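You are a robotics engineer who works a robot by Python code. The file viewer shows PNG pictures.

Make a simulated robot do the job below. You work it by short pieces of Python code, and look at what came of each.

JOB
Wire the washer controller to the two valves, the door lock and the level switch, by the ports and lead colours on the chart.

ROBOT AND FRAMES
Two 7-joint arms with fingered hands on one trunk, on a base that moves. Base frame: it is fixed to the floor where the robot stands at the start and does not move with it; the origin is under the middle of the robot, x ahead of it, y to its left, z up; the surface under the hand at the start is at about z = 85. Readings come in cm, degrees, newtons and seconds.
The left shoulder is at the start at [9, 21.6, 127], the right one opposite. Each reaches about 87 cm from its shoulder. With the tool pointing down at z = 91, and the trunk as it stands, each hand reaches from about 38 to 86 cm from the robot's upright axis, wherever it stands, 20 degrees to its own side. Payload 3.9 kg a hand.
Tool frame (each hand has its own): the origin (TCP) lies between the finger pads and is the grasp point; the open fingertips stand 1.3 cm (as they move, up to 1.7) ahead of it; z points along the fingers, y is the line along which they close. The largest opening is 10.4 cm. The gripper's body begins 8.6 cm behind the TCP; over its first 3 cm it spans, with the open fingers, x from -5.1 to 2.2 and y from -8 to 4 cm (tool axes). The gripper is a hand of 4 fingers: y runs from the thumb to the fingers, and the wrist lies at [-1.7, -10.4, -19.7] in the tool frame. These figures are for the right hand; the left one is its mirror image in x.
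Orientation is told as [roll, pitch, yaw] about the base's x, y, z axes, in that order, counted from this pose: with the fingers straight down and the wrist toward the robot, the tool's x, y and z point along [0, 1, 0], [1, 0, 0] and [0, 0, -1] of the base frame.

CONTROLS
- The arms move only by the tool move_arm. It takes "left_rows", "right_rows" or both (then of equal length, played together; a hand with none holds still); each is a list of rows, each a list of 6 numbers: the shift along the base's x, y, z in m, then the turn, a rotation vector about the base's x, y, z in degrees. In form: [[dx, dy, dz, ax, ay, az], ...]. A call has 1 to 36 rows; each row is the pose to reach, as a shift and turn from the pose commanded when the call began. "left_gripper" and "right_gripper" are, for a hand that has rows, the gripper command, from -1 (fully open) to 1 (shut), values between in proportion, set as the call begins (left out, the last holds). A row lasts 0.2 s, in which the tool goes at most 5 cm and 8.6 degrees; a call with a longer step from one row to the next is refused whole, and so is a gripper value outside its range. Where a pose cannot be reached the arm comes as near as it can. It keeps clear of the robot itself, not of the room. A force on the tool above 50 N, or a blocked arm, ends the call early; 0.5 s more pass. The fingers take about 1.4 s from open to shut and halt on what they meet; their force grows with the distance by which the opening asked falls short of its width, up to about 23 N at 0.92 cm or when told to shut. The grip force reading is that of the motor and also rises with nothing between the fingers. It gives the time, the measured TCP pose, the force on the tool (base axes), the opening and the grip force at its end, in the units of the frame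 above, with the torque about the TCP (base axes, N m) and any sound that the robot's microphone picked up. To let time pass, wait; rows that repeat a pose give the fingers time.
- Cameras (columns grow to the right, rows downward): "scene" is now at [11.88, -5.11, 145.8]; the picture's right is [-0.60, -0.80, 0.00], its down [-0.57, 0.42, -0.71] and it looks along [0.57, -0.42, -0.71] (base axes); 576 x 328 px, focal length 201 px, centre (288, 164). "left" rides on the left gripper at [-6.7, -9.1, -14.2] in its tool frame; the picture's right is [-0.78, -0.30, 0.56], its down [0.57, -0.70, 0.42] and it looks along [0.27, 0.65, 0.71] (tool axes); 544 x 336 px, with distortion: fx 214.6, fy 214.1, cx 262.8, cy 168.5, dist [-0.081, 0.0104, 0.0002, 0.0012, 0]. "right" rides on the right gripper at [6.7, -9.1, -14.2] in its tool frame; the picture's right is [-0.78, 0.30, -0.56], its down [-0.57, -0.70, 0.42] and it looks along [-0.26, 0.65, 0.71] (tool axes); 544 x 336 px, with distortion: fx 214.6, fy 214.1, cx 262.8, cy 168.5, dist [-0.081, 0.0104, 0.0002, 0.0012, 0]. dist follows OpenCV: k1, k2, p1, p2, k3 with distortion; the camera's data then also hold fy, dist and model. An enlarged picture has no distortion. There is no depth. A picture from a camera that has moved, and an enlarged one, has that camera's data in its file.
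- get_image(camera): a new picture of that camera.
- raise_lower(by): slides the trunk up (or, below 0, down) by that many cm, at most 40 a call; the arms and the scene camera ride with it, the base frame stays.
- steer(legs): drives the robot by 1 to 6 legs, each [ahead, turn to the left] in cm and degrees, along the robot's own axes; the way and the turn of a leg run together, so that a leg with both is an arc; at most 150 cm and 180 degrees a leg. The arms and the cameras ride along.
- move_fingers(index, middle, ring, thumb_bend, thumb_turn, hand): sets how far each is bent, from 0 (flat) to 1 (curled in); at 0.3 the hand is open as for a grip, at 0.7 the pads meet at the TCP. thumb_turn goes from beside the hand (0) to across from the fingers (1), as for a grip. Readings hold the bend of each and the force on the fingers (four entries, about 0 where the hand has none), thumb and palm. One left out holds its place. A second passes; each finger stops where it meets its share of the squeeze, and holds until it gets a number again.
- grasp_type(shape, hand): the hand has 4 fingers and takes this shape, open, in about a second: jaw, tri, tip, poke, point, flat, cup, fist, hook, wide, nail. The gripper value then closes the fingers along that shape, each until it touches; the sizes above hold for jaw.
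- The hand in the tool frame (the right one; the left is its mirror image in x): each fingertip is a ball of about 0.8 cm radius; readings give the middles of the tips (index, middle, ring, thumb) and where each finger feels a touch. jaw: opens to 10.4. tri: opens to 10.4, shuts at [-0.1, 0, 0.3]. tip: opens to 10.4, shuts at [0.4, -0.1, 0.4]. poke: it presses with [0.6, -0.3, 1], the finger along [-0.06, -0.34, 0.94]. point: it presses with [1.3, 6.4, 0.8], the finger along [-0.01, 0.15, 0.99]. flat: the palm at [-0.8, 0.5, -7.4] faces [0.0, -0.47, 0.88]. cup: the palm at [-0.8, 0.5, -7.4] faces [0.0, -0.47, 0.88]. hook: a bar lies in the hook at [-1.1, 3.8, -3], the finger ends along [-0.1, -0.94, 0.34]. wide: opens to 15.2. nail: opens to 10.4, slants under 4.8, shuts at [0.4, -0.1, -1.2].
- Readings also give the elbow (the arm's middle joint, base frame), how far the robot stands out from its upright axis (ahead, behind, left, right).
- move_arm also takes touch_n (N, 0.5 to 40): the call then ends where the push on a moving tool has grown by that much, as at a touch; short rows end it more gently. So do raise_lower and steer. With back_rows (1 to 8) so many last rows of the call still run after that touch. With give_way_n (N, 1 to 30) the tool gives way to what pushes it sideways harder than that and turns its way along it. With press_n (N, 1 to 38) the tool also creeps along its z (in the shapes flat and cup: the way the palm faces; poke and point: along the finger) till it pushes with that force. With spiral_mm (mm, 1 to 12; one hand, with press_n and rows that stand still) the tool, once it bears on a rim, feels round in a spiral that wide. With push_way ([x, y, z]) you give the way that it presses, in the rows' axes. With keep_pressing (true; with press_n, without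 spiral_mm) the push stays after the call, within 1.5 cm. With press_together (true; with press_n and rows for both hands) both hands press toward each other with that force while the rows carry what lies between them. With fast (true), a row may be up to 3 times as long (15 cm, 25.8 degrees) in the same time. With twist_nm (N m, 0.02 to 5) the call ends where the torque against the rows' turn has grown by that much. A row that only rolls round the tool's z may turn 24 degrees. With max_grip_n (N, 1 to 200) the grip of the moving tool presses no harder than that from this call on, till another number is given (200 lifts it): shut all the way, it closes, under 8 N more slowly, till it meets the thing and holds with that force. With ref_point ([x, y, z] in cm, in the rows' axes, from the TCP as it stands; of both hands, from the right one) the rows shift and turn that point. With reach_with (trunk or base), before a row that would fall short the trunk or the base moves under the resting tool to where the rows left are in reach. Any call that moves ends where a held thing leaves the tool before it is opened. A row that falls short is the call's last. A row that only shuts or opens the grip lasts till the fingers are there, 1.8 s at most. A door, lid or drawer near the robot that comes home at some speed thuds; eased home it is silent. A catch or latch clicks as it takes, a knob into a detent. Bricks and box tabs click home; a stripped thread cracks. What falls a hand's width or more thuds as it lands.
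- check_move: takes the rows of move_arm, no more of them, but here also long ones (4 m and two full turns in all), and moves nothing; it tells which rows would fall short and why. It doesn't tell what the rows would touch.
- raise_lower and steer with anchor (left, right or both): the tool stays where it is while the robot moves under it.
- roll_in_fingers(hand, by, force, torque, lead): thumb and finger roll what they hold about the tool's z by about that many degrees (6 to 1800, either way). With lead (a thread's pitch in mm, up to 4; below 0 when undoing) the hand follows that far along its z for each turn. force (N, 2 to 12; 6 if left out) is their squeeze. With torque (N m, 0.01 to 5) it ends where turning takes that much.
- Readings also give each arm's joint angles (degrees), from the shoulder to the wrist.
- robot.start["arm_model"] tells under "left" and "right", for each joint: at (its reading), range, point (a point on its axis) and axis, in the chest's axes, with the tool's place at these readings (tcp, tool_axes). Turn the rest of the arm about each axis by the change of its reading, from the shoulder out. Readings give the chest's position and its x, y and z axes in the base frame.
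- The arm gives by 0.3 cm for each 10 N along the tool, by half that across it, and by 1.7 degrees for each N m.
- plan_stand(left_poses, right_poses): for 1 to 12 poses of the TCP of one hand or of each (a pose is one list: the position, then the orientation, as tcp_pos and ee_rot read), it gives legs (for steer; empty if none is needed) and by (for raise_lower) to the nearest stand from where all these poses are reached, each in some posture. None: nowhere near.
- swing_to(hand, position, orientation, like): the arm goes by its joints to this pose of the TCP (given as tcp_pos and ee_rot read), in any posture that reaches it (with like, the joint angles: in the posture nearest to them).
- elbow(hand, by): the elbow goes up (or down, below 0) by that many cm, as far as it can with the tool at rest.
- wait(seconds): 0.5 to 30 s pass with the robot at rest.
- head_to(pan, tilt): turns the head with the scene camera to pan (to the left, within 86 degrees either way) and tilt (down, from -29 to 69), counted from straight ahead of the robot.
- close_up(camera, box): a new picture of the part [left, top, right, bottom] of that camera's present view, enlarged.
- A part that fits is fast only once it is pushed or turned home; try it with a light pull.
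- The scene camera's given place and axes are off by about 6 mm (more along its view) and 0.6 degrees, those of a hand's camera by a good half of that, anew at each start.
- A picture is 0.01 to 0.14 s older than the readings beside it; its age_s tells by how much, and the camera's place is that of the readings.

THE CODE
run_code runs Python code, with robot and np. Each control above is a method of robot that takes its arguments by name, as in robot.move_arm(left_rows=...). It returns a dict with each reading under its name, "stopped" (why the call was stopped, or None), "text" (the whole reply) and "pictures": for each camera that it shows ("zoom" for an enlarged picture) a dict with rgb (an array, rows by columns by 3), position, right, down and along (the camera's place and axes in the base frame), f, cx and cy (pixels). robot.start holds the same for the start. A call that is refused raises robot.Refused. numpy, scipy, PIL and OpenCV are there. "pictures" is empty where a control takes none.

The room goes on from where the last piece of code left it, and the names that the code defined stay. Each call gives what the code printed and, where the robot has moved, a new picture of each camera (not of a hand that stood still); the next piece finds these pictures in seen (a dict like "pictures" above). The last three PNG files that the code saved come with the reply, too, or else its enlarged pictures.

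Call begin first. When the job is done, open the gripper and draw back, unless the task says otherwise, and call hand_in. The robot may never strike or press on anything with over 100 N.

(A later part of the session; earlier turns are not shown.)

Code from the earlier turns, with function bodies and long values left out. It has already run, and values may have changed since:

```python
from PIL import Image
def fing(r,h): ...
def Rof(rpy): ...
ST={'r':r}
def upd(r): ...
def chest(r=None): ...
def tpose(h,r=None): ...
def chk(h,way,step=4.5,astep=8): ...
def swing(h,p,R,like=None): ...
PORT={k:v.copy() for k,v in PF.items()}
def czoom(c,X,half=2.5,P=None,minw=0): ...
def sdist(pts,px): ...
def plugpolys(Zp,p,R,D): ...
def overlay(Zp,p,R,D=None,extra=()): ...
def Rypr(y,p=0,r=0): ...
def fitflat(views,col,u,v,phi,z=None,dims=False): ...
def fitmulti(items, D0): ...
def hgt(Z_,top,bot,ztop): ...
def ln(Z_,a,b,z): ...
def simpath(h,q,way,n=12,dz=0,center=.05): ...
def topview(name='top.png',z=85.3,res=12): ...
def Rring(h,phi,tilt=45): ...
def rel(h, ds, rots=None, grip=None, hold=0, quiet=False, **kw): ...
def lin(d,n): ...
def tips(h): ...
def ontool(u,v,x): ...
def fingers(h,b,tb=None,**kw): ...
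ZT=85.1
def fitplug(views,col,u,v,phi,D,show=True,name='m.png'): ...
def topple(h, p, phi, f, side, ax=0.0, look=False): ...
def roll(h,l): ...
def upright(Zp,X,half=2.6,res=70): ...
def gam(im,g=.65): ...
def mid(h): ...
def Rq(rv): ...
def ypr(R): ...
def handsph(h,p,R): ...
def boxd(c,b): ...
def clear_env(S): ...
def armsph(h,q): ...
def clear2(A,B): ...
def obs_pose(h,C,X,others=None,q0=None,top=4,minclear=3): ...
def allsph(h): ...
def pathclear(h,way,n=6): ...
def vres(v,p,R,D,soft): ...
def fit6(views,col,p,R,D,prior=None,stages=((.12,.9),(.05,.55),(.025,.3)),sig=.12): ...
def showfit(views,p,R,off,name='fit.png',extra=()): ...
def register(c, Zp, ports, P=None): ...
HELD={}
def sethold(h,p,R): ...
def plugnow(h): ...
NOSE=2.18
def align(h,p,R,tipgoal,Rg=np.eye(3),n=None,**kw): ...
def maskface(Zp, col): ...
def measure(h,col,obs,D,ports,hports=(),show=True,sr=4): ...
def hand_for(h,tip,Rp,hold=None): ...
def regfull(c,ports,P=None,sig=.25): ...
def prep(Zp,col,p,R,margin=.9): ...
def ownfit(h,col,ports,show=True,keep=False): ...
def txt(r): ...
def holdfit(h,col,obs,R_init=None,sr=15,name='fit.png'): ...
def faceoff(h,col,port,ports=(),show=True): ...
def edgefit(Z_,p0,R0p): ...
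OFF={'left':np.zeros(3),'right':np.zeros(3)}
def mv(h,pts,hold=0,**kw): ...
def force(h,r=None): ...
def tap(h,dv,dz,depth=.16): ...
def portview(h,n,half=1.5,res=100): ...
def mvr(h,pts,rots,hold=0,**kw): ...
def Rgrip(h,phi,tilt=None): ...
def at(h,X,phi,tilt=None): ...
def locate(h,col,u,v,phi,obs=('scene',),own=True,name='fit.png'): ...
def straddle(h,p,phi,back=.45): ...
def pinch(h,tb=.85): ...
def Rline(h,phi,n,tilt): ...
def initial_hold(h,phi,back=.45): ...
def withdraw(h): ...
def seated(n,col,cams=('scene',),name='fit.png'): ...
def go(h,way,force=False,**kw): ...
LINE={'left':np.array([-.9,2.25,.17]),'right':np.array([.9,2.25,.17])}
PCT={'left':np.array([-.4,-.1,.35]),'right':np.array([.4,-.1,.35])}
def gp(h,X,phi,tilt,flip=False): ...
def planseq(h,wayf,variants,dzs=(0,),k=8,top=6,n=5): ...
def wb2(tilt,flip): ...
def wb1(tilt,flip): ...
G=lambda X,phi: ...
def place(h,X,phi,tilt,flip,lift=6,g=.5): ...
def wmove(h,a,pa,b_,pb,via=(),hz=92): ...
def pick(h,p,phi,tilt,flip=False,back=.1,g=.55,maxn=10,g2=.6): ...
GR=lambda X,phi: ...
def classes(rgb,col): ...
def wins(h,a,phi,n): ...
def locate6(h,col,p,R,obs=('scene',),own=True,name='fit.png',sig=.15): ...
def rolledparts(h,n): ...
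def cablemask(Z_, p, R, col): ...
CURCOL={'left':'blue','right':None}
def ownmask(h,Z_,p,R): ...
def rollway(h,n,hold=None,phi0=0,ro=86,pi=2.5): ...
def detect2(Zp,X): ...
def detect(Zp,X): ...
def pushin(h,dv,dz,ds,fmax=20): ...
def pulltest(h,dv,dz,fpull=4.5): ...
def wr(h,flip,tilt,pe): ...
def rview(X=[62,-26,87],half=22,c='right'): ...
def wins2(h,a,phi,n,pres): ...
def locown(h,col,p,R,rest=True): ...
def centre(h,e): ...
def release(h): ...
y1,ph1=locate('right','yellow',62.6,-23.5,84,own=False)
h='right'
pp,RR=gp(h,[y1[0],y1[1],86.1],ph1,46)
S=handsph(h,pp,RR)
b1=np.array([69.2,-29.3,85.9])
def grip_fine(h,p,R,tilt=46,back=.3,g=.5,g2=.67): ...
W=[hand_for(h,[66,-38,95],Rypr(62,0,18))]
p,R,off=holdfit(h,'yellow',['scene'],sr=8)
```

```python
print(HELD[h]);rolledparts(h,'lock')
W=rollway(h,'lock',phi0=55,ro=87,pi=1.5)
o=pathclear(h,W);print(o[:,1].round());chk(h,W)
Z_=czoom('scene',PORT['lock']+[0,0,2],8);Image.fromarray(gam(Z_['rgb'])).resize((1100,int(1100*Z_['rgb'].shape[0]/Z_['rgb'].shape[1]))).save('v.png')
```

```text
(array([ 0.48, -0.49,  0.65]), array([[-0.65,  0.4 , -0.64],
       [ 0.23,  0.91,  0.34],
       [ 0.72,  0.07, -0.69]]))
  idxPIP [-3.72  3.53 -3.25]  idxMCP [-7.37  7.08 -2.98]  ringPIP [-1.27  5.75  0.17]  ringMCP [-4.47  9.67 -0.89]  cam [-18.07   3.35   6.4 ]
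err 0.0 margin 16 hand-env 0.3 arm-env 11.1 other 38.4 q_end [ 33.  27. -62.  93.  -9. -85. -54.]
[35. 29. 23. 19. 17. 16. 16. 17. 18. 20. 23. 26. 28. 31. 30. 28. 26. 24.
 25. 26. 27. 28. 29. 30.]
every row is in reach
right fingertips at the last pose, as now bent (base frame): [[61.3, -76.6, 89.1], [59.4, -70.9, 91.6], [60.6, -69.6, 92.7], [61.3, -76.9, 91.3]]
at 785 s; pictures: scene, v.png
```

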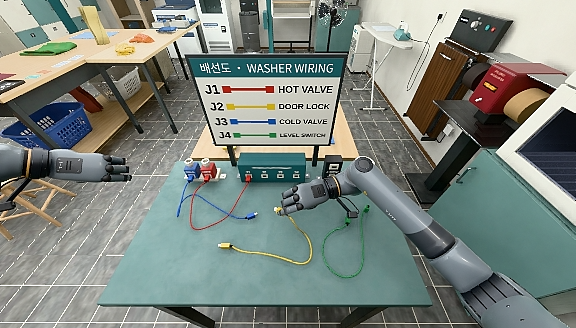

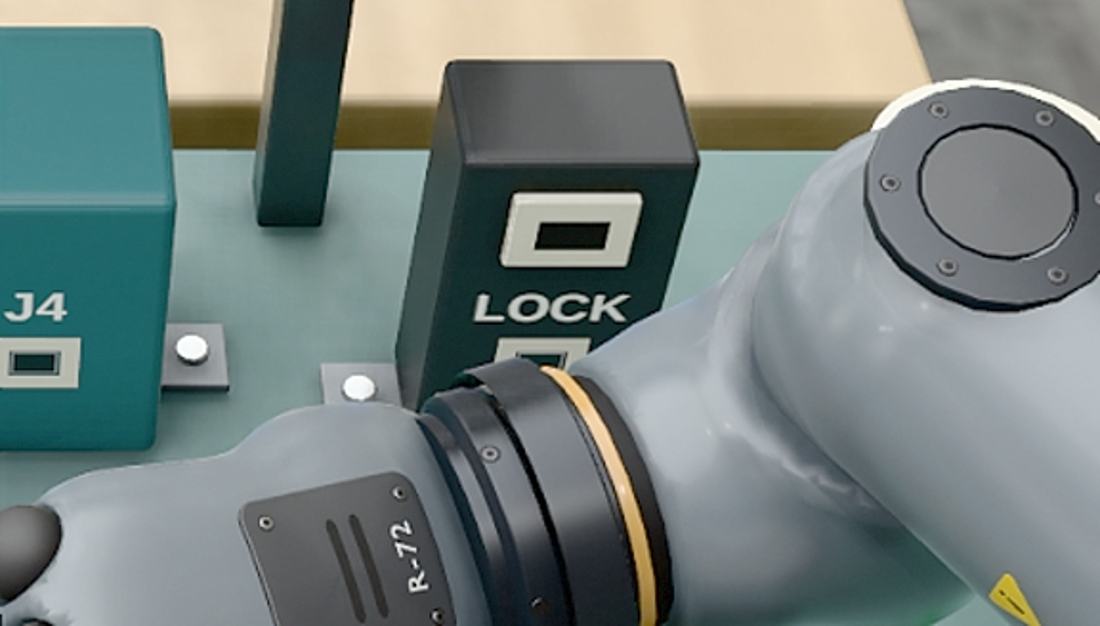

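```python
go(h,W[:3],step=2.5,astep=6,hold=1)
p,R,e=ownfit(h,'yellow',[]);rview([70,-50,87],18,'left')
```

```text
right P [ 77.55 -55.35  92.52] rpy [-73.4  64.2  61.4] F [-0.1  0.2 -0.6] op 0.49 ff [24.8, 0.0, 0.0, 0.1, 24.6, 0.1] q [ 34  31 -66 102  -6 -92 -51]  
  moved in hand [-0.03 -0.06 -0.05] [ 1.53 -0.25 -0.65] edge 3.80
  tip-port [ 79.75 -56.36  92.58] ypr [ -0.57   1.31 -85.57]
at 790 s; pictures: scene, right, fit.png, v.png
```

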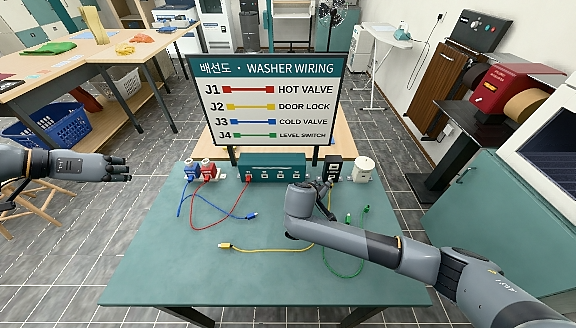

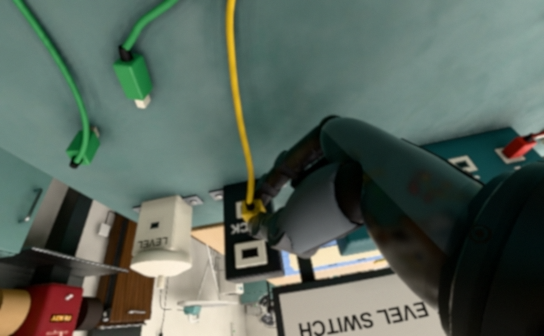

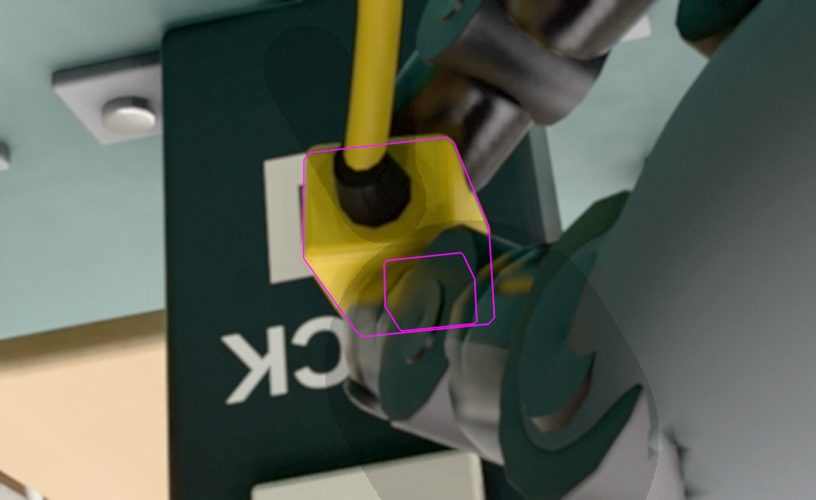

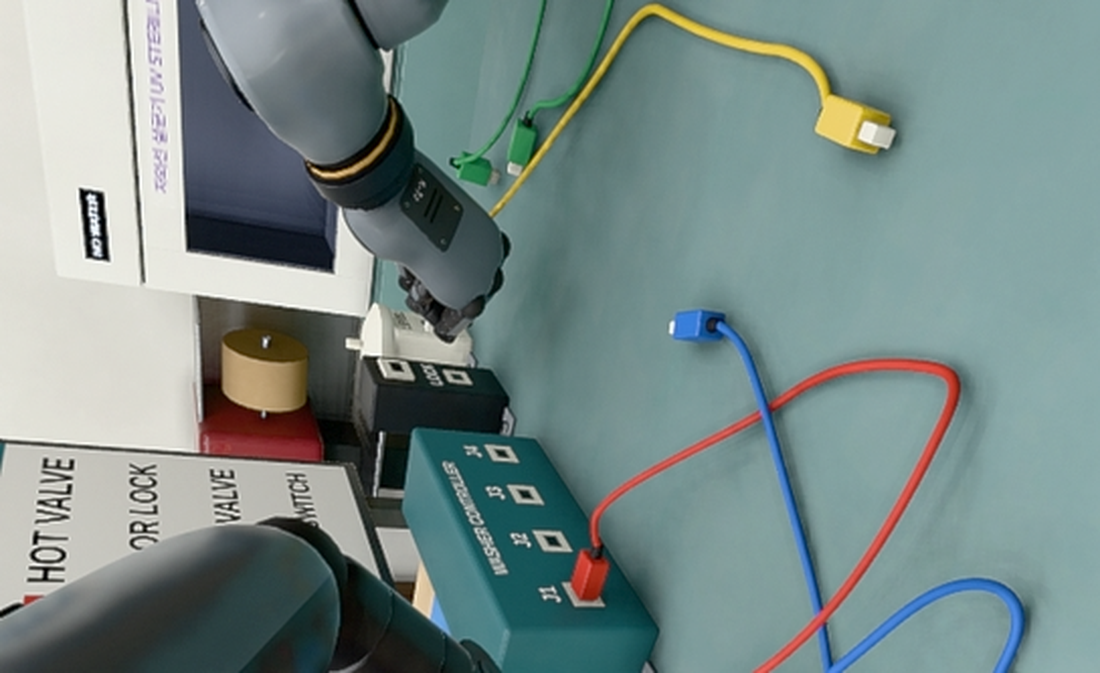

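```python
CURCOL['right']=None
def beside(h,n,col,ro=87.5,pi=1.5,side=2.3,ports=()):
    s=1 if h=='left' else -1;Rg=Rypr(0,pi,s*ro)
    go(h,[hand_for(h,PORT[n]+[-1.4,-s*side,1.2],Rg)],step=1.5,astep=3,hold=1,quiet=True)
    p,R=plugnow(h);tip=p+R[:,0]*NOSE;d=PORT[n]+[-.9,-s*side,0.15]-tip
    r=rel(h,lin(d,8),touch_n=2.2,hold=2)
    return ownfit(h,col,[n,*ports])
p,R,e=beside(h,'lock','yellow',ro=88,ports=['level'])
```

```text
right P [ 80.98 -54.95  89.16] rpy [-74.5  65.1  60.4] F [-0.2  0.1 -0.3] op 0.49 ff [24.0, 0.0, 0.0, 0.0, 23.9, 0.0] q [ 37  27 -67  90  -6 -85 -50]  
  reg right [0.14 0.12 0.25] [('lock', [0.15, 0.14, 0.29]), ('level', [0.19, 0.1, 0.27])]
  moved in hand [-0.11  0.1  -0.31] [ 1.45 -0.26 -0.59] edge 4.29
  tip-port [-0.96  2.51  0.08] ypr [ -0.54   1.32 -86.67]
at 793 s; pictures: scene, right, fit.png
```

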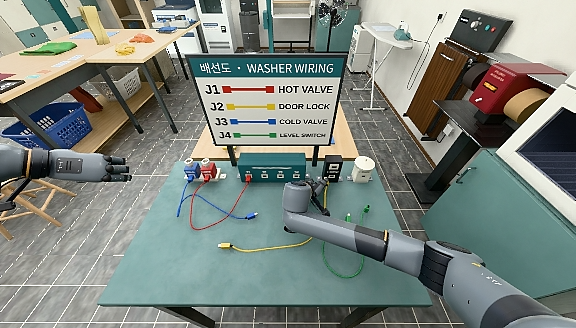

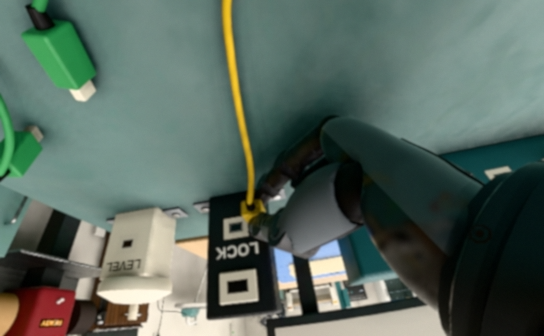

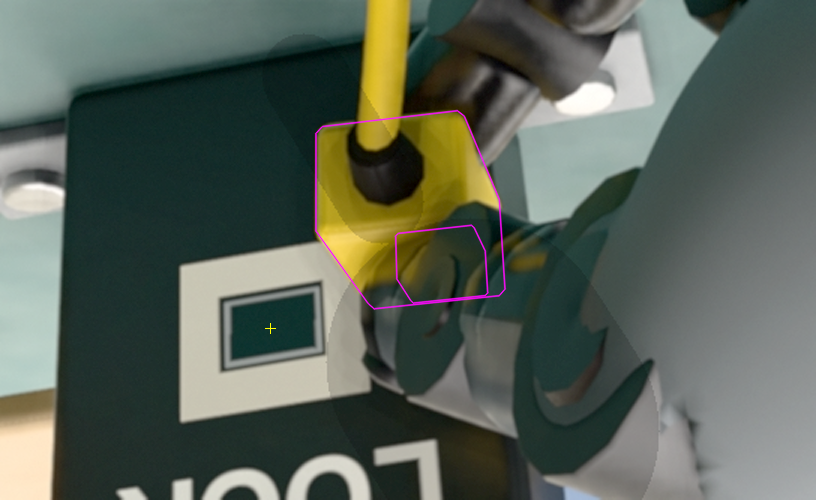

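```python
r=rel(h,lin([.3,-.35,0],3),hold=1,quiet=True)
r=rel(h,lin([1.2,0,0],22),touch_n=2)
print(force(h))
e=faceoff(h,'yellow','lock',['level'])
```

```text
right P [ 81.75 -55.17  89.13] rpy [-74.6  65.1  60.3] F [-1.1 -1.2 -0.7] op 0.49 ff [24.1, 0.0, 0.0, 0.0, 24.1, 0.1] q [ 38  27 -67  89  -6 -84 -50] STOP stopped in row 10 (right hand): the force on the tool changed by as much as was asked; the commanded pose now lies on the row's line, as far along as the tool got
[-1.12 -1.16 -0.7 ]
   detect2 [ 0.   -0.14 -0.15] 0.87 full [ 0.   -0.22 -0.14] 0.81
  reg right [0.06 0.1  0.11] [('lock', [0.08, 0.12, 0.12]), ('level', [0.1, 0.06, 0.14])]
  moved in hand [-0.08 -0.06 -0.16] [ 1.57 -0.26 -0.65] edge 4.30
  tip-port [-0.24  2.1   0.06] ypr [ -0.61   1.28 -86.58]
  on the face [ 0.    2.07 -0.03]
at 797 s; pictures: scene, right, fit.png
```

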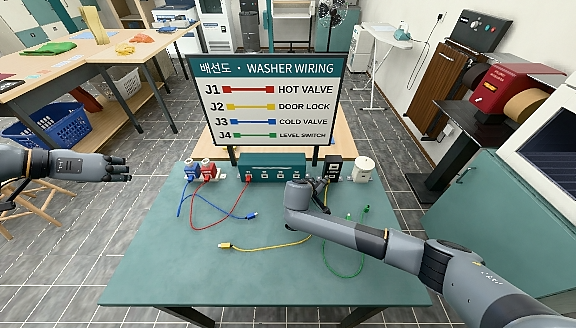

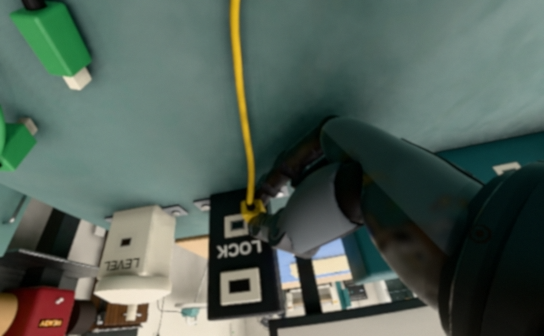

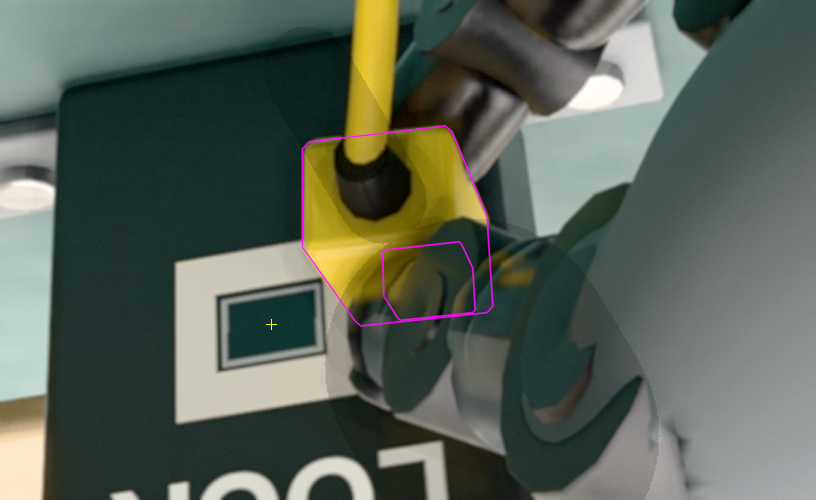

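```python
OFF[h]=np.array([0,e[1],e[2]])
mv(h,[[.15,e[1],e[2]]],hold=4);f=force(h);print(f)
if f[0]<-2:
    mv(h,[[0,e[1],e[2]]],hold=1);centre(h,e);print(tap(h,0,0,.25))
    r=pushin(h,0,0,[.4,.55,.7],fmax=9.5)
p,R,e2=ownfit(h,'yellow',[])
```

```text
[-2.34 -0.2   0.03]
free [ 0.27 -0.04 -0.2 ]
[-2.24 -0.13 -1.51]
d 0.40 [-4.3  1.3 -0.9] op 0.49 ff [25.3, 0.0, 0.0, 0.0, 23.9, 0.1] None
d 0.55 [-6.2  0.8 -1.3] op 0.49 ff [25.6, 0.0, 0.0, 0.0, 24.4, 0.0] None
d 0.70 [-8.2  0.9 -1.8] op 0.49 ff [26.4, 0.0, 0.0, 0.1, 24.3, 0.0] None
  moved in hand [-0.06  0.04 -0.15] [ 2.11 -0.38 -0.89] edge 3.98
  tip-port [ 84.01 -58.17  89.11] ypr [ -0.88   1.36 -85.92]
at 804 s; pictures: scene, right, fit.png
```

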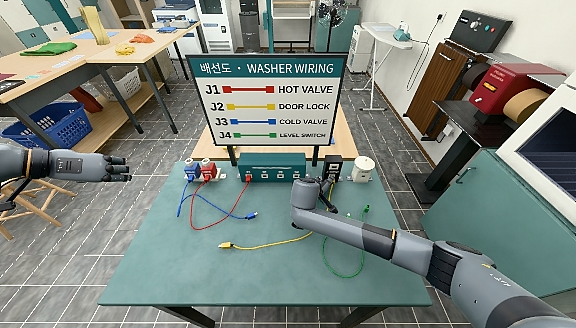

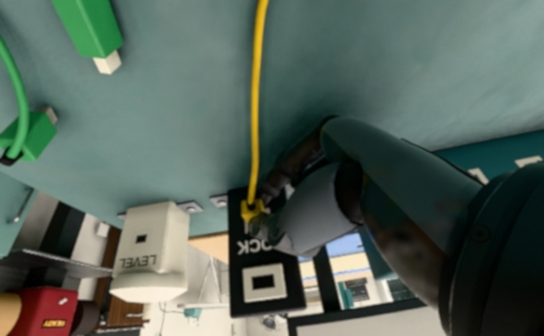

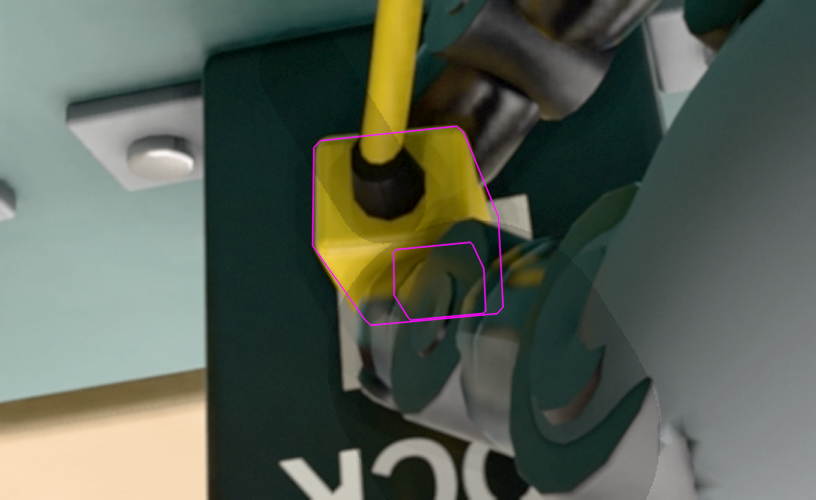

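```python
mv(h,[[.4,0,0],[0,0,0]],hold=0)
for dv,dz in [(0,-.14),(0,.14),(.14,0),(-.14,0),(0,0)]:
    print((dv,dz),tap(h,dv,dz,.45))
```

```text
(0, -0.14) [-5.66  0.41  0.32]
(0, 0.14) [-6.12  0.18 -1.09]
(0.14, 0) [-5.32 -0.17 -1.15]
(-0.14, 0) [-5.43  1.5  -0.19]
(0, 0) [-5.23  0.83 -1.51]
at 817 s; pictures: scene
```

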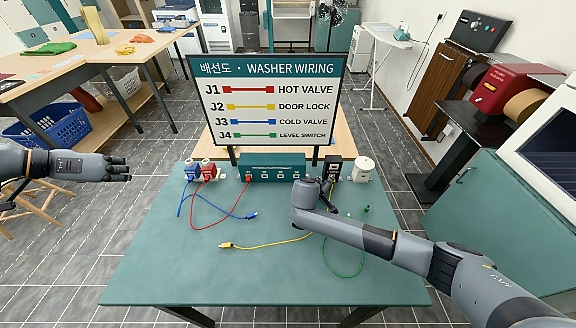

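```python
dv,dz=.06,-.06
tap(h,dv,dz,.45)
r=pushin(h,dv,dz,[.7,.9,1.1,1.3,1.5,1.7,1.85],fmax=17.5)
p,R,e2=ownfit(h,'yellow',[])
```

```text
d 0.70 [-8.4  0.3 -0.8] op 0.6 ff [25.0, 0.0, 0.0, 0.0, 23.9, 0.1] None
d 0.90 [-10.    0.6  -1.2] op 0.6 ff [26.5, 0.0, 0.0, 0.0, 25.1, 0.1] None
d 1.10 [-12.5   0.5  -1.6] op 0.6 ff [27.3, 0.1, 0.1, 0.0, 25.5, 0.0] None
d 1.30 [-15.1   1.6  -0.1] op 0.61 ff [26.9, 0.1, 0.0, 0.0, 26.8, 0.1] None
d 1.50 [-16.7   1.1  -0.5] op 0.65 ff [25.2, 0.1, 0.0, 0.0, 24.1, 0.1] None
d 1.70 [-17.8   0.1  -0.5] op 0.64 ff [26.5, 0.0, 0.0, 0.0, 24.2, 0.1] None
  moved in hand [-0.03 -0.07 -0.04] [ 2.47 -0.42 -1.04] edge 3.38
  tip-port [ 84.86 -58.17  89.17] ypr [ -1.33   1.38 -85.65]
at 824 s; pictures: scene, right, fit.png
```

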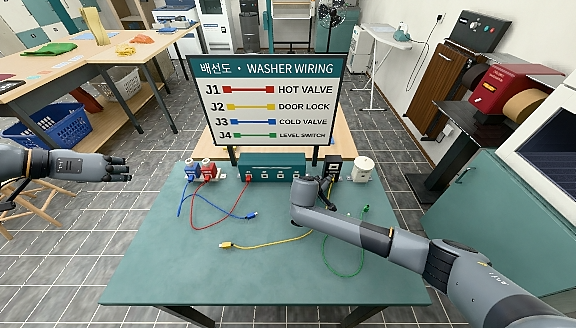

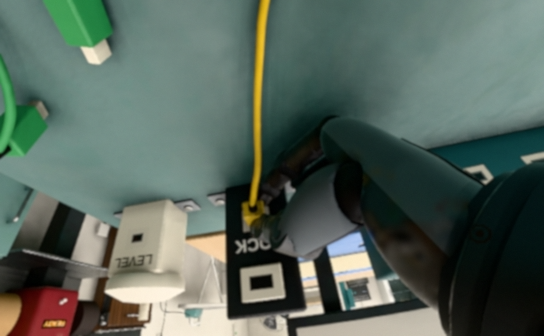

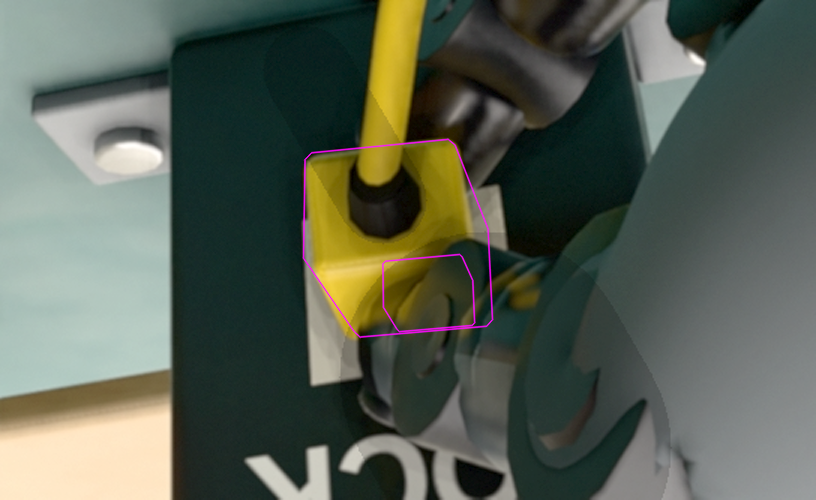

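```python
Z_=czoom('scene',PORT['lock']-[1.3,0,0],3,minw=36)
Image.fromarray(gam(overlay(Z_,PORT['lock']-[1.3,0,0],Rypr(0,0,90)),.7)).save('v.png')
print(tpose(h)[0],tips(h)[[0,3]]-PORT['lock'],ST['r']['right_finger forces'],[ (k,v) for k,v in ST['r'].items() if 'touch' in k and 'right' in k])
```

```text
[ 82.66 -57.13  89.09] [[-1.67  0.75 -1.14]
 [-1.57  0.6   1.23]] [26.5, 0.0, 0.0, 0.0, 24.2, 0.1] [('right_touch', [[0.6, 0.38, 0.32], None, None, [0.0, -0.73, 0.27]])]
at 824 s; pictures: v.png
```

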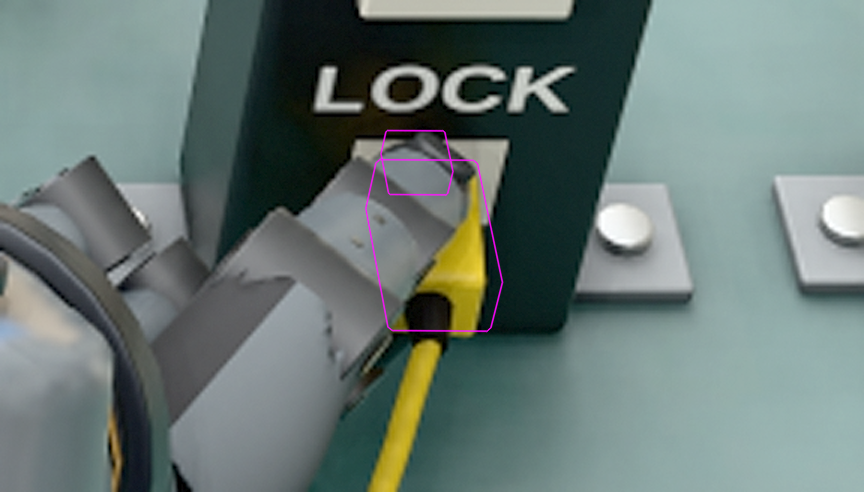

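```python
dv,dz=-.08,-.06
r=pushin(h,dv,dz,[1.7,1.85,2.0,2.15],fmax=21.5)
Z_=czoom('scene',PORT['lock']-[1.3,0,0],3,minw=36)
Image.fromarray(gam(overlay(Z_,PORT['lock']-[1.3,0,0],Rypr(0,0,90)),.7)).save('v.png')
```

```text
d 1.70 [-17.9   2.2  -0.7] op 0.64 ff [26.3, 0.0, 0.0, 0.0, 24.2, 0.1] None
d 1.85 [-18.5   1.4  -0.4] op 0.66 ff [26.3, 0.0, 0.0, 0.1, 24.3, 0.1] None
d 2.00 [-18.8   0.9  -1.3] op 0.66 ff [26.8, 0.0, 0.0, 0.1, 24.3, 0.1] snap
at 826 s; pictures: scene, v.png
```

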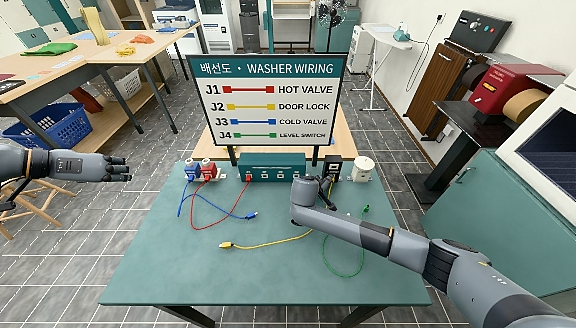

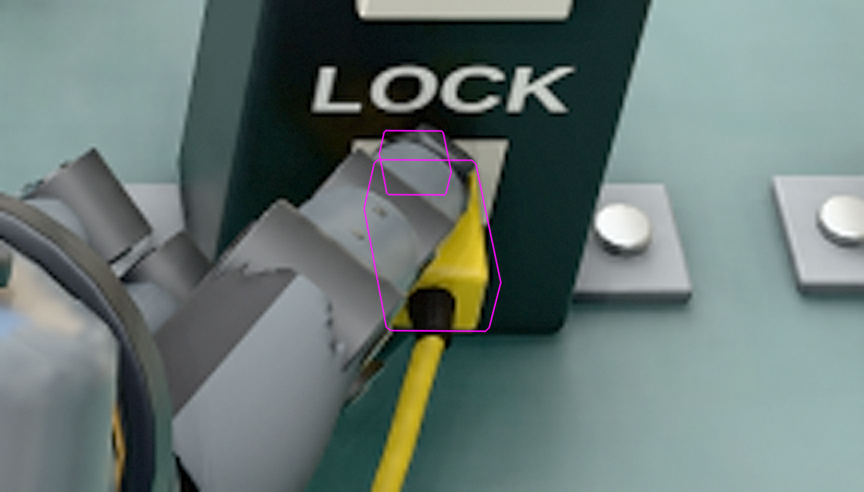

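```python
ok=pulltest(h,dv,dz)
if ok:
    release(h);seated('lock','yellow',('right','scene'))
```

```text
d 1.75 [-15.8   0.9  -1.4] None
d 1.50 [-11.8  -0.   -0.8] None
d 1.25 [-7.6  0.3 -1.7] None
d 1.00 [-3.5  0.7 -0.6] None
d 0.88 [-1.3 -0.  -1.8] None
d 0.76 [ 2.6 -0.7 -0.7] None
d 0.64 [ 4.6  0.2 -0.3] None
HOLDS; rest at 0.85 [ 2.25  0.5  -2.33]
right P [ 81.36 -54.34  89.13] rpy [-74.6  65.1  60.2] F [-0.6 -0.5  0.6] op 1.8 ff [0.0, 0.0, 0.1, 0.0, 0.0, 0.0] q [ 37  25 -67  88  -7 -85 -50]  
right P [ 77.21 -53.86  95.28] rpy [-74.4  65.   60.5] F [-0.1  0.5 -1.4] op 1.8 ff [0.0, 0.0, 0.0, 0.0, 0.1, 0.0] q [ 36  28 -64 104  -6 -96 -54]
at 837 s; pictures: scene, right, fit.png
```

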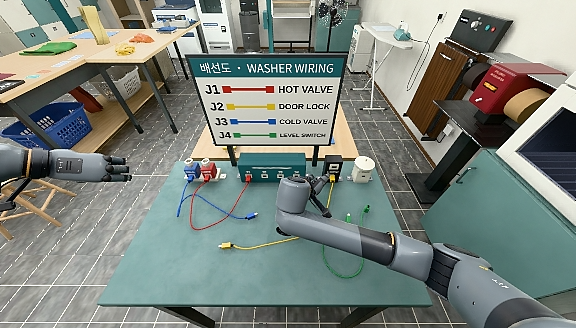

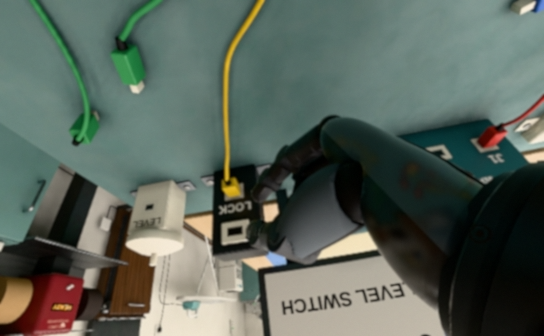

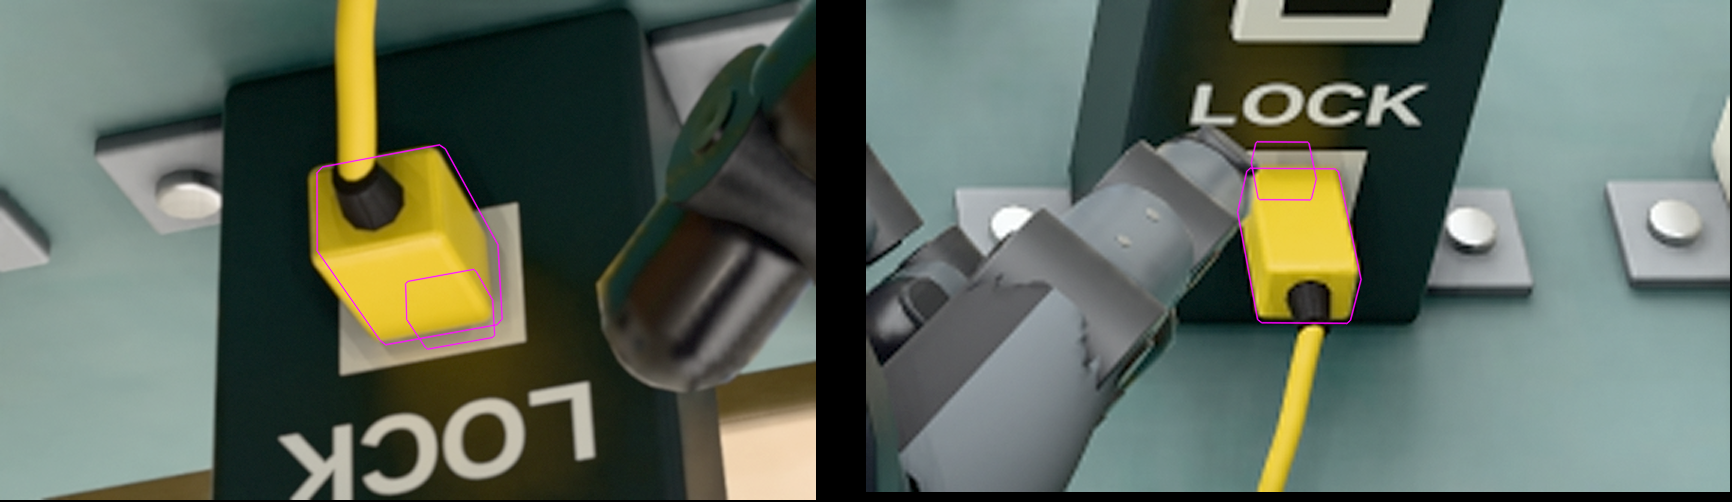

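```python
rel(h,lin([-5,0,7],4),quiet=True)
RP2=(np.array([68,-80,106.]),Rof([-30,0,70]))
W=[RP2];pathclear(h,W);go(h,W,step=3.5,astep=7,hold=1)
topview()
y2,ph2=locate('left','yellow',58.3,-23,80,own=False)
```

```text
err 0.0 margin 3 hand-env 12.1 arm-env 13.8 other 42.8 q_end [ -5.  43.  26. 130.  75. -86. -62.]
right P [ 68.18 -80.09 106.  ] rpy [-29.8  -0.1  70. ] F [ 1.1 -0.4  1. ] op 1.8 ff [0.1, 0.0, 0.0, 0.1, 0.0, 0.0] q [  1  32  28 130  67 -97 -65]  
plug [ 58.75 -23.28  85.9 ] 97.4 cost 26
at 841 s; pictures: scene, right, top.png, fit.png
```

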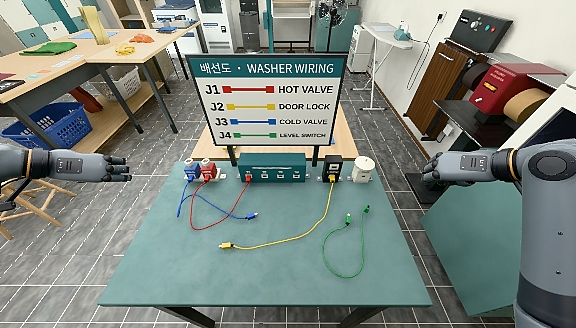

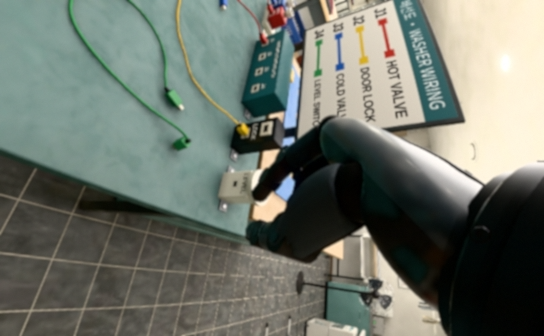

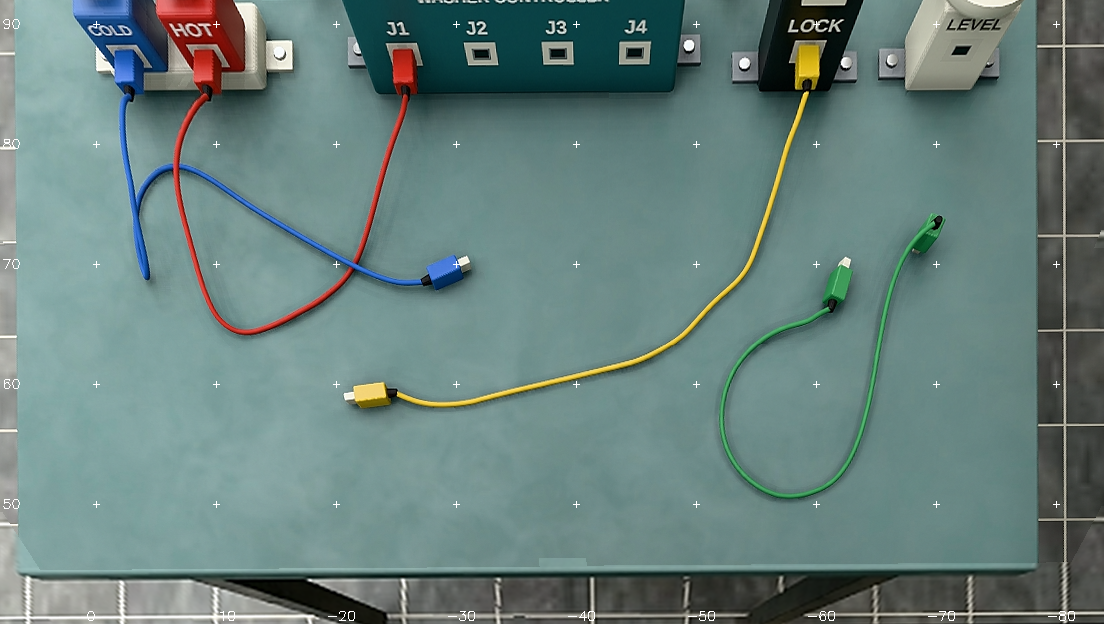

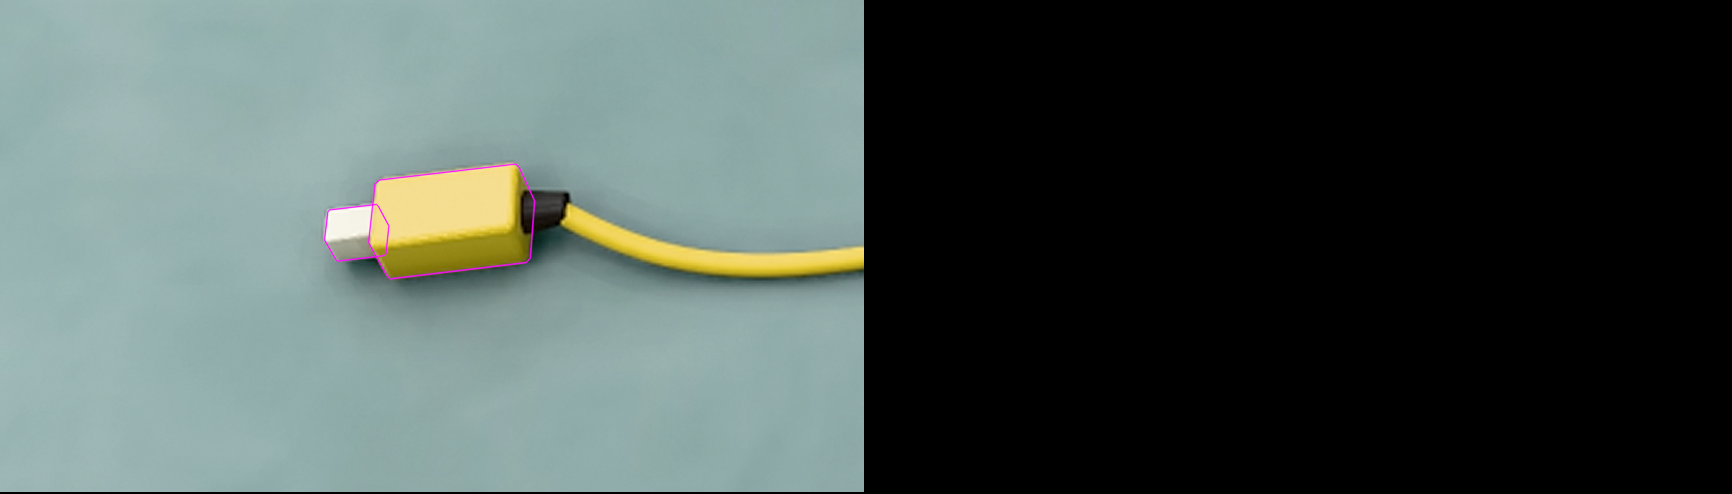

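```python
for pres in (([66,-30,95],-20,-25),([66,-30,95],30,0)):
    print(pres);o=planseq('left',wins2('left',[58.75,-23.3],97,'J2',pres),[(46,)],dzs=(8,14,20),top=8)
```

```text
([66, -30, 95], -20, -25)
18 (46,) 14 [ -20    0  -35  112  102   85 -143] [ 28   0 -51  49 -30 -58 -52]
15 (46,) 20 [ -17    0  -34  100  103   83 -133] [ 36  -8 -58  20 -32 -45 -36]
8 (46,) 8 [ -20    1  -37  123  102   89 -152] [ 30   9 -58  66 -18 -70 -56]
([66, -30, 95], 30, 0)
24 (46,) 14 [-16   2 -41  91 -76 -89  58] [ 43  12 -84  55  -1 -64 -35]
23 (46,) 8 [-18   0 -41 101 -79 -89  48] [ 45  19 -81  71   2 -73 -39]
21 (46,) 20 [-12   3 -43  79 -73 -88  69] [ 42  -2 -90  28  -2 -50 -29]
at 841 s; pictures: none, as the robot has not moved
```

```python
h='left'
r=upd(robot.raise_lower(by=12));print(chest()[0])
pp,RR=gp(h,[y2[0],y2[1],99],ph2,46)
swing(h,pp,RR,like=[-20,2,-40,103,-77,-89,48])
go(h,[gp(h,[y2[0],y2[1],91],ph2,46)],hold=1)
p,R=locown(h,'yellow',y2,Rypr(ph2))
```

```text
[  7.19 -45.96 136.98]
left P [ 58.64 -23.32  99.53] rpy [ 42.9 -18.3  20.3] F [-0.8  0.4  0.3] op 1.77 ff [0.0, 0.0, 0.0, 0.0, 0.1, 0.0] q [-18   0 -41 103 -79 -90  47]  
left P [ 58.72 -23.15  91.61] rpy [ 43.3 -17.9  20.2] F [0.1 0.  0.7] op 1.77 ff [0.1, 0.1, 0.0, 0.1, 0.0, 0.0] q [-13   5 -44  89 -72 -92  60]  
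plug [ 58.49 -23.88  85.92] ypr [96.41  1.59 -0.33] cost 86
at 849 s; pictures: scene, right, left, fit.png
```

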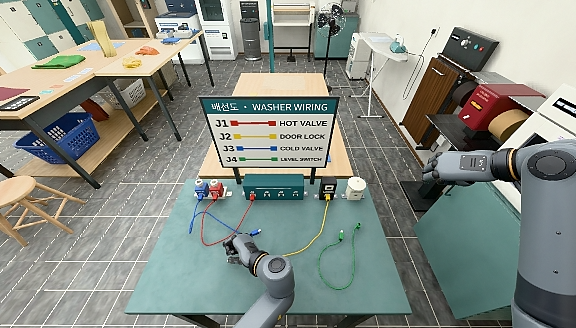

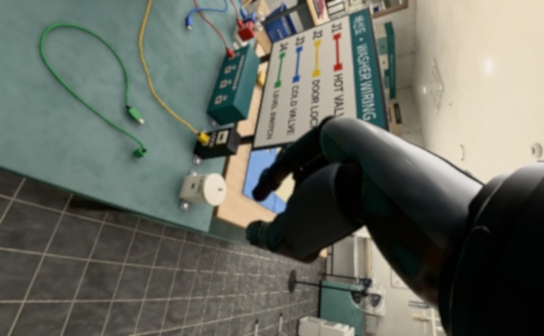

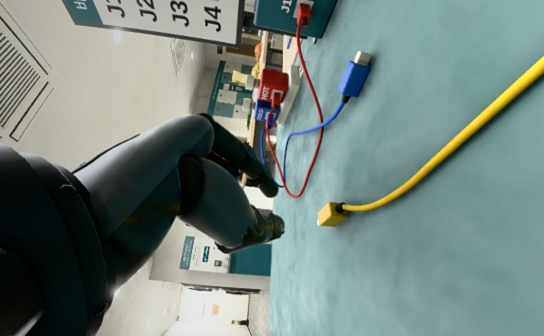

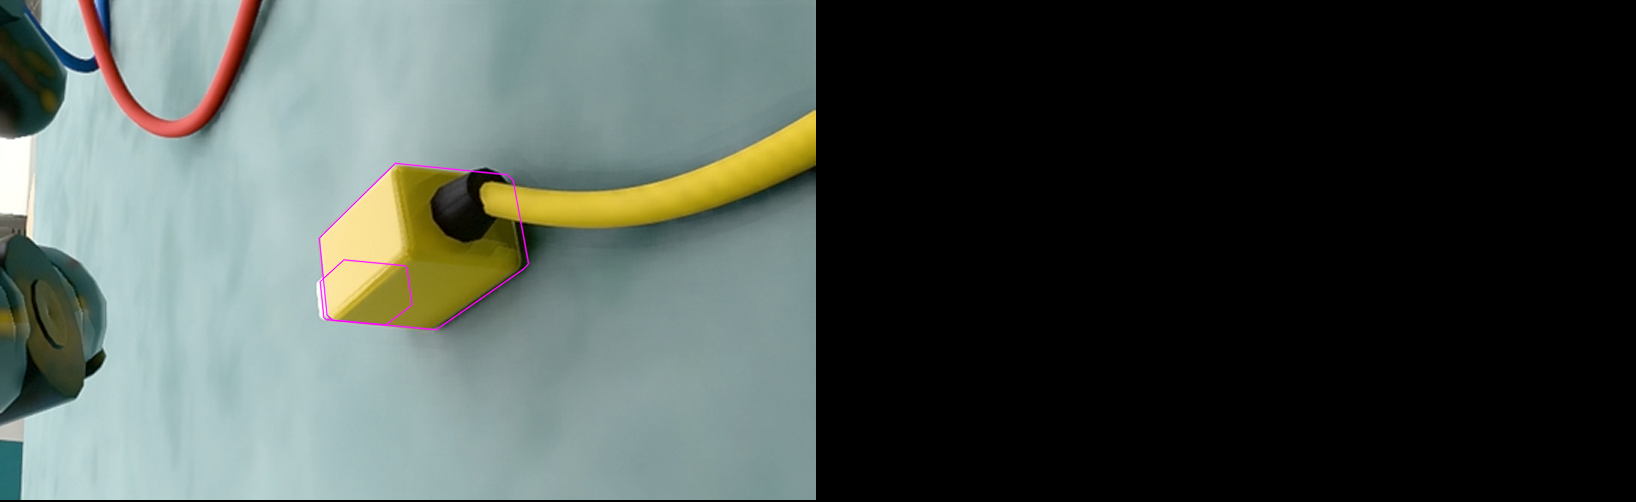

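```python
r=grip_fine(h,np.array([58.68,-23.3,85.9]),Rypr(97),back=.55)
r=rel(h,lin([.5,-1,6],4),hold=1)
CURCOL['left']='yellow'
p,R,e=ownfit(h,'yellow',[],keep=True)
Z_=czoom('scene',p,5,minw=40);Image.fromarray(gam(overlay(Z_,p,R),.7)).save('v.png')
```

```text
err [-0.14 -0.02  0.05]
narrowed 1.85 [0.0, 0.0, 0.0, 0.0, 0.1, 0.1] [86.88 86.39]
left P [ 58.52 -23.97  86.79] rpy [ 43.2 -18.4  20.2] F [-0.2  1.2  1.8] op 1.57 ff [0.0, 0.0, 0.1, 0.1, 2.2, 0.0] q [-11   3 -44  78 -72 -90  69] STOP stopped in row 10 (left hand): the force on the tool changed by as much as was asked; the commanded pose now lies on the row's line, as far along as the tool got
tips z [86.5  86.07] up 0 mid [ 58.66 -23.94  86.29] want [ 58.75 -23.85  85.9 ]
left P [ 58.57 -23.69  86.73] rpy [ 43.1 -18.4  20.2] F [ 0.  -0.1  0.4] op 0.92 ff [9.5, 0.0, 0.0, 0.0, 9.4, 0.1] q [-11   4 -44  78 -72 -89  69]  
  bend [0.68, 1.0, 1.0, 0.67, 1.0] tips [[-0.82, 1.13, 0.42], [1.04, -0.35, -5.7], [2.98, -0.54, -6.4], [0.15, -1.09, 0.25]] ff [9.5, 0.0, 0.0, 0.0, 9.4, 0.1]
pinch in plug [-0.35 -0.01  0.39]
left P [ 59.18 -24.95  92.8 ] rpy [ 43.1 -18.3  20.1] F [ 0.5 -0.3 -0.2] op 0.92 ff [9.7, 0.0, 0.1, 0.0, 9.6, 0.0] q [-12   3 -44  89 -73 -93  59]  
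  moved in hand [-0.    0.01  0.04] [ 1.33  4.46 -0.89] edge 3.01
  tip-port [ 59.09 -22.38  92.07] ypr [95.49 -1.76  4.93]
at 860 s; pictures: scene, left, fit.png, v.png
```

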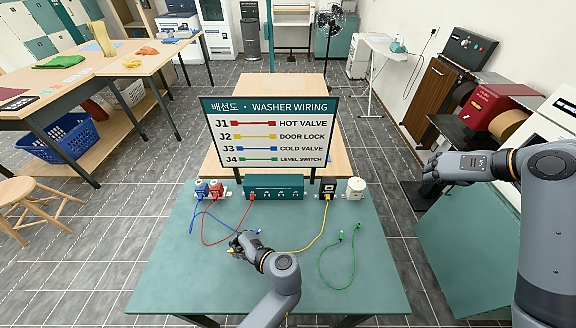

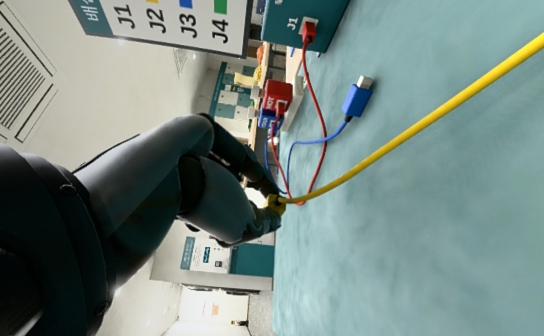

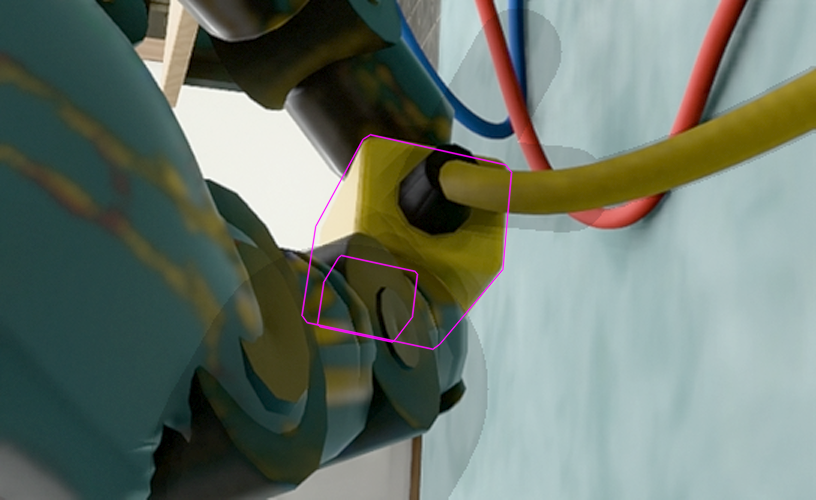

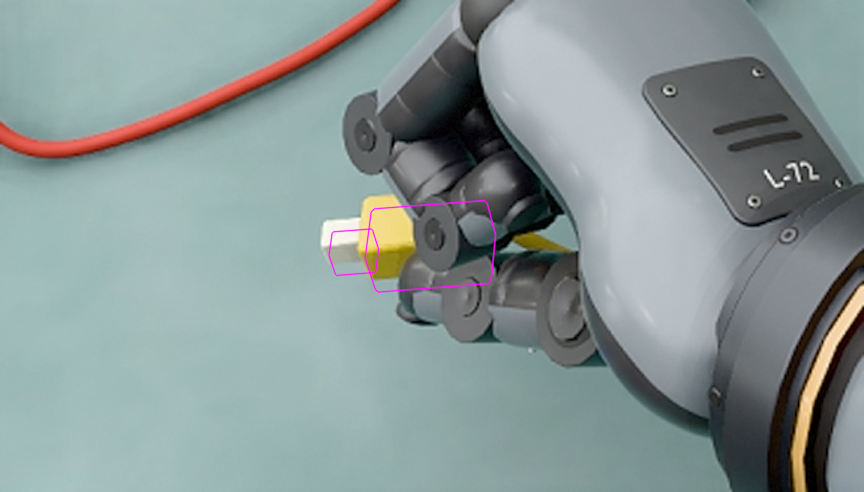

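```python
r=rel(h,[[0,0,0]]*6,grip=1,max_grip_n=200);fing(r,h);print(r['text'][-900:])
```

```text
left P [ 59.18 -24.94  92.77] rpy [ 43.1 -18.4  20.2] F [0.2 0.2 0.1] op 0.92 ff [10.0, 0.0, 0.1, 0.0, 9.9, 0.1] q [-12   3 -44  89 -74 -93  59]  
  bend [0.68, 1.0, 1.0, 0.68, 1.0] tips [[-0.82, 1.13, 0.42], [1.04, -0.35, -5.7], [2.98, -0.54, -6.4], [0.0, -1.11, 0.26]] ff [10.0, 0.0, 0.1, 0.0, 9.9, 0.1]
6.0, -25.96, 108.23]
right_tcp_pos: [42.7, -96.01, 117.93]
right_ee_rot: [-29.8, -0.1, 53.5]
right_ft_force: [0.8, 1.0, 0.0]
right_mean force: [-0.11, -0.1, -0.08]
right_ft_torque: [-0.02, 0.02, -0.04]
right_opening: 1.8
right_grip_force: 0.0
right_shape: tip
right_bend: [0.64, 0.93, 0.95, 0.63, 1.0]
right_finger forces: [0.1, 0.0, 0.0, 0.0, 0.0, 0.0]
right_fingertips: [[0.82, 1.5, 0.41], [-1.1, -0.39, -4.6], [-3.0, -0.7, -5.51], [-0.1, -1.65, 0.29]]
right_joint angles: [1.7, 31.7, 28.2, 129.6, 66.8, -97.3, -65.3]
right_elbow: [6.35, -86.07, 113.31]
left joints allow a turn about the tool's z of: [130.0, -30.0]
trunk travel left (down, up): [-82.3, 11.7]
robot x, y, heading: [6.91, -46.02, -16.3]
stands out: [51.6, 24.2, 29.2, 49.9]
chest position: [7.18, -45.93, 137.07]
chest axes: [[0.9599, -0.2804, -0.0001], [0.2804, 0.9599, 0.0001], [0.0001, -0.0001, 1.0]]
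head pan, tilt: [0.0, 45.0]
at 861 s; pictures: scene
```

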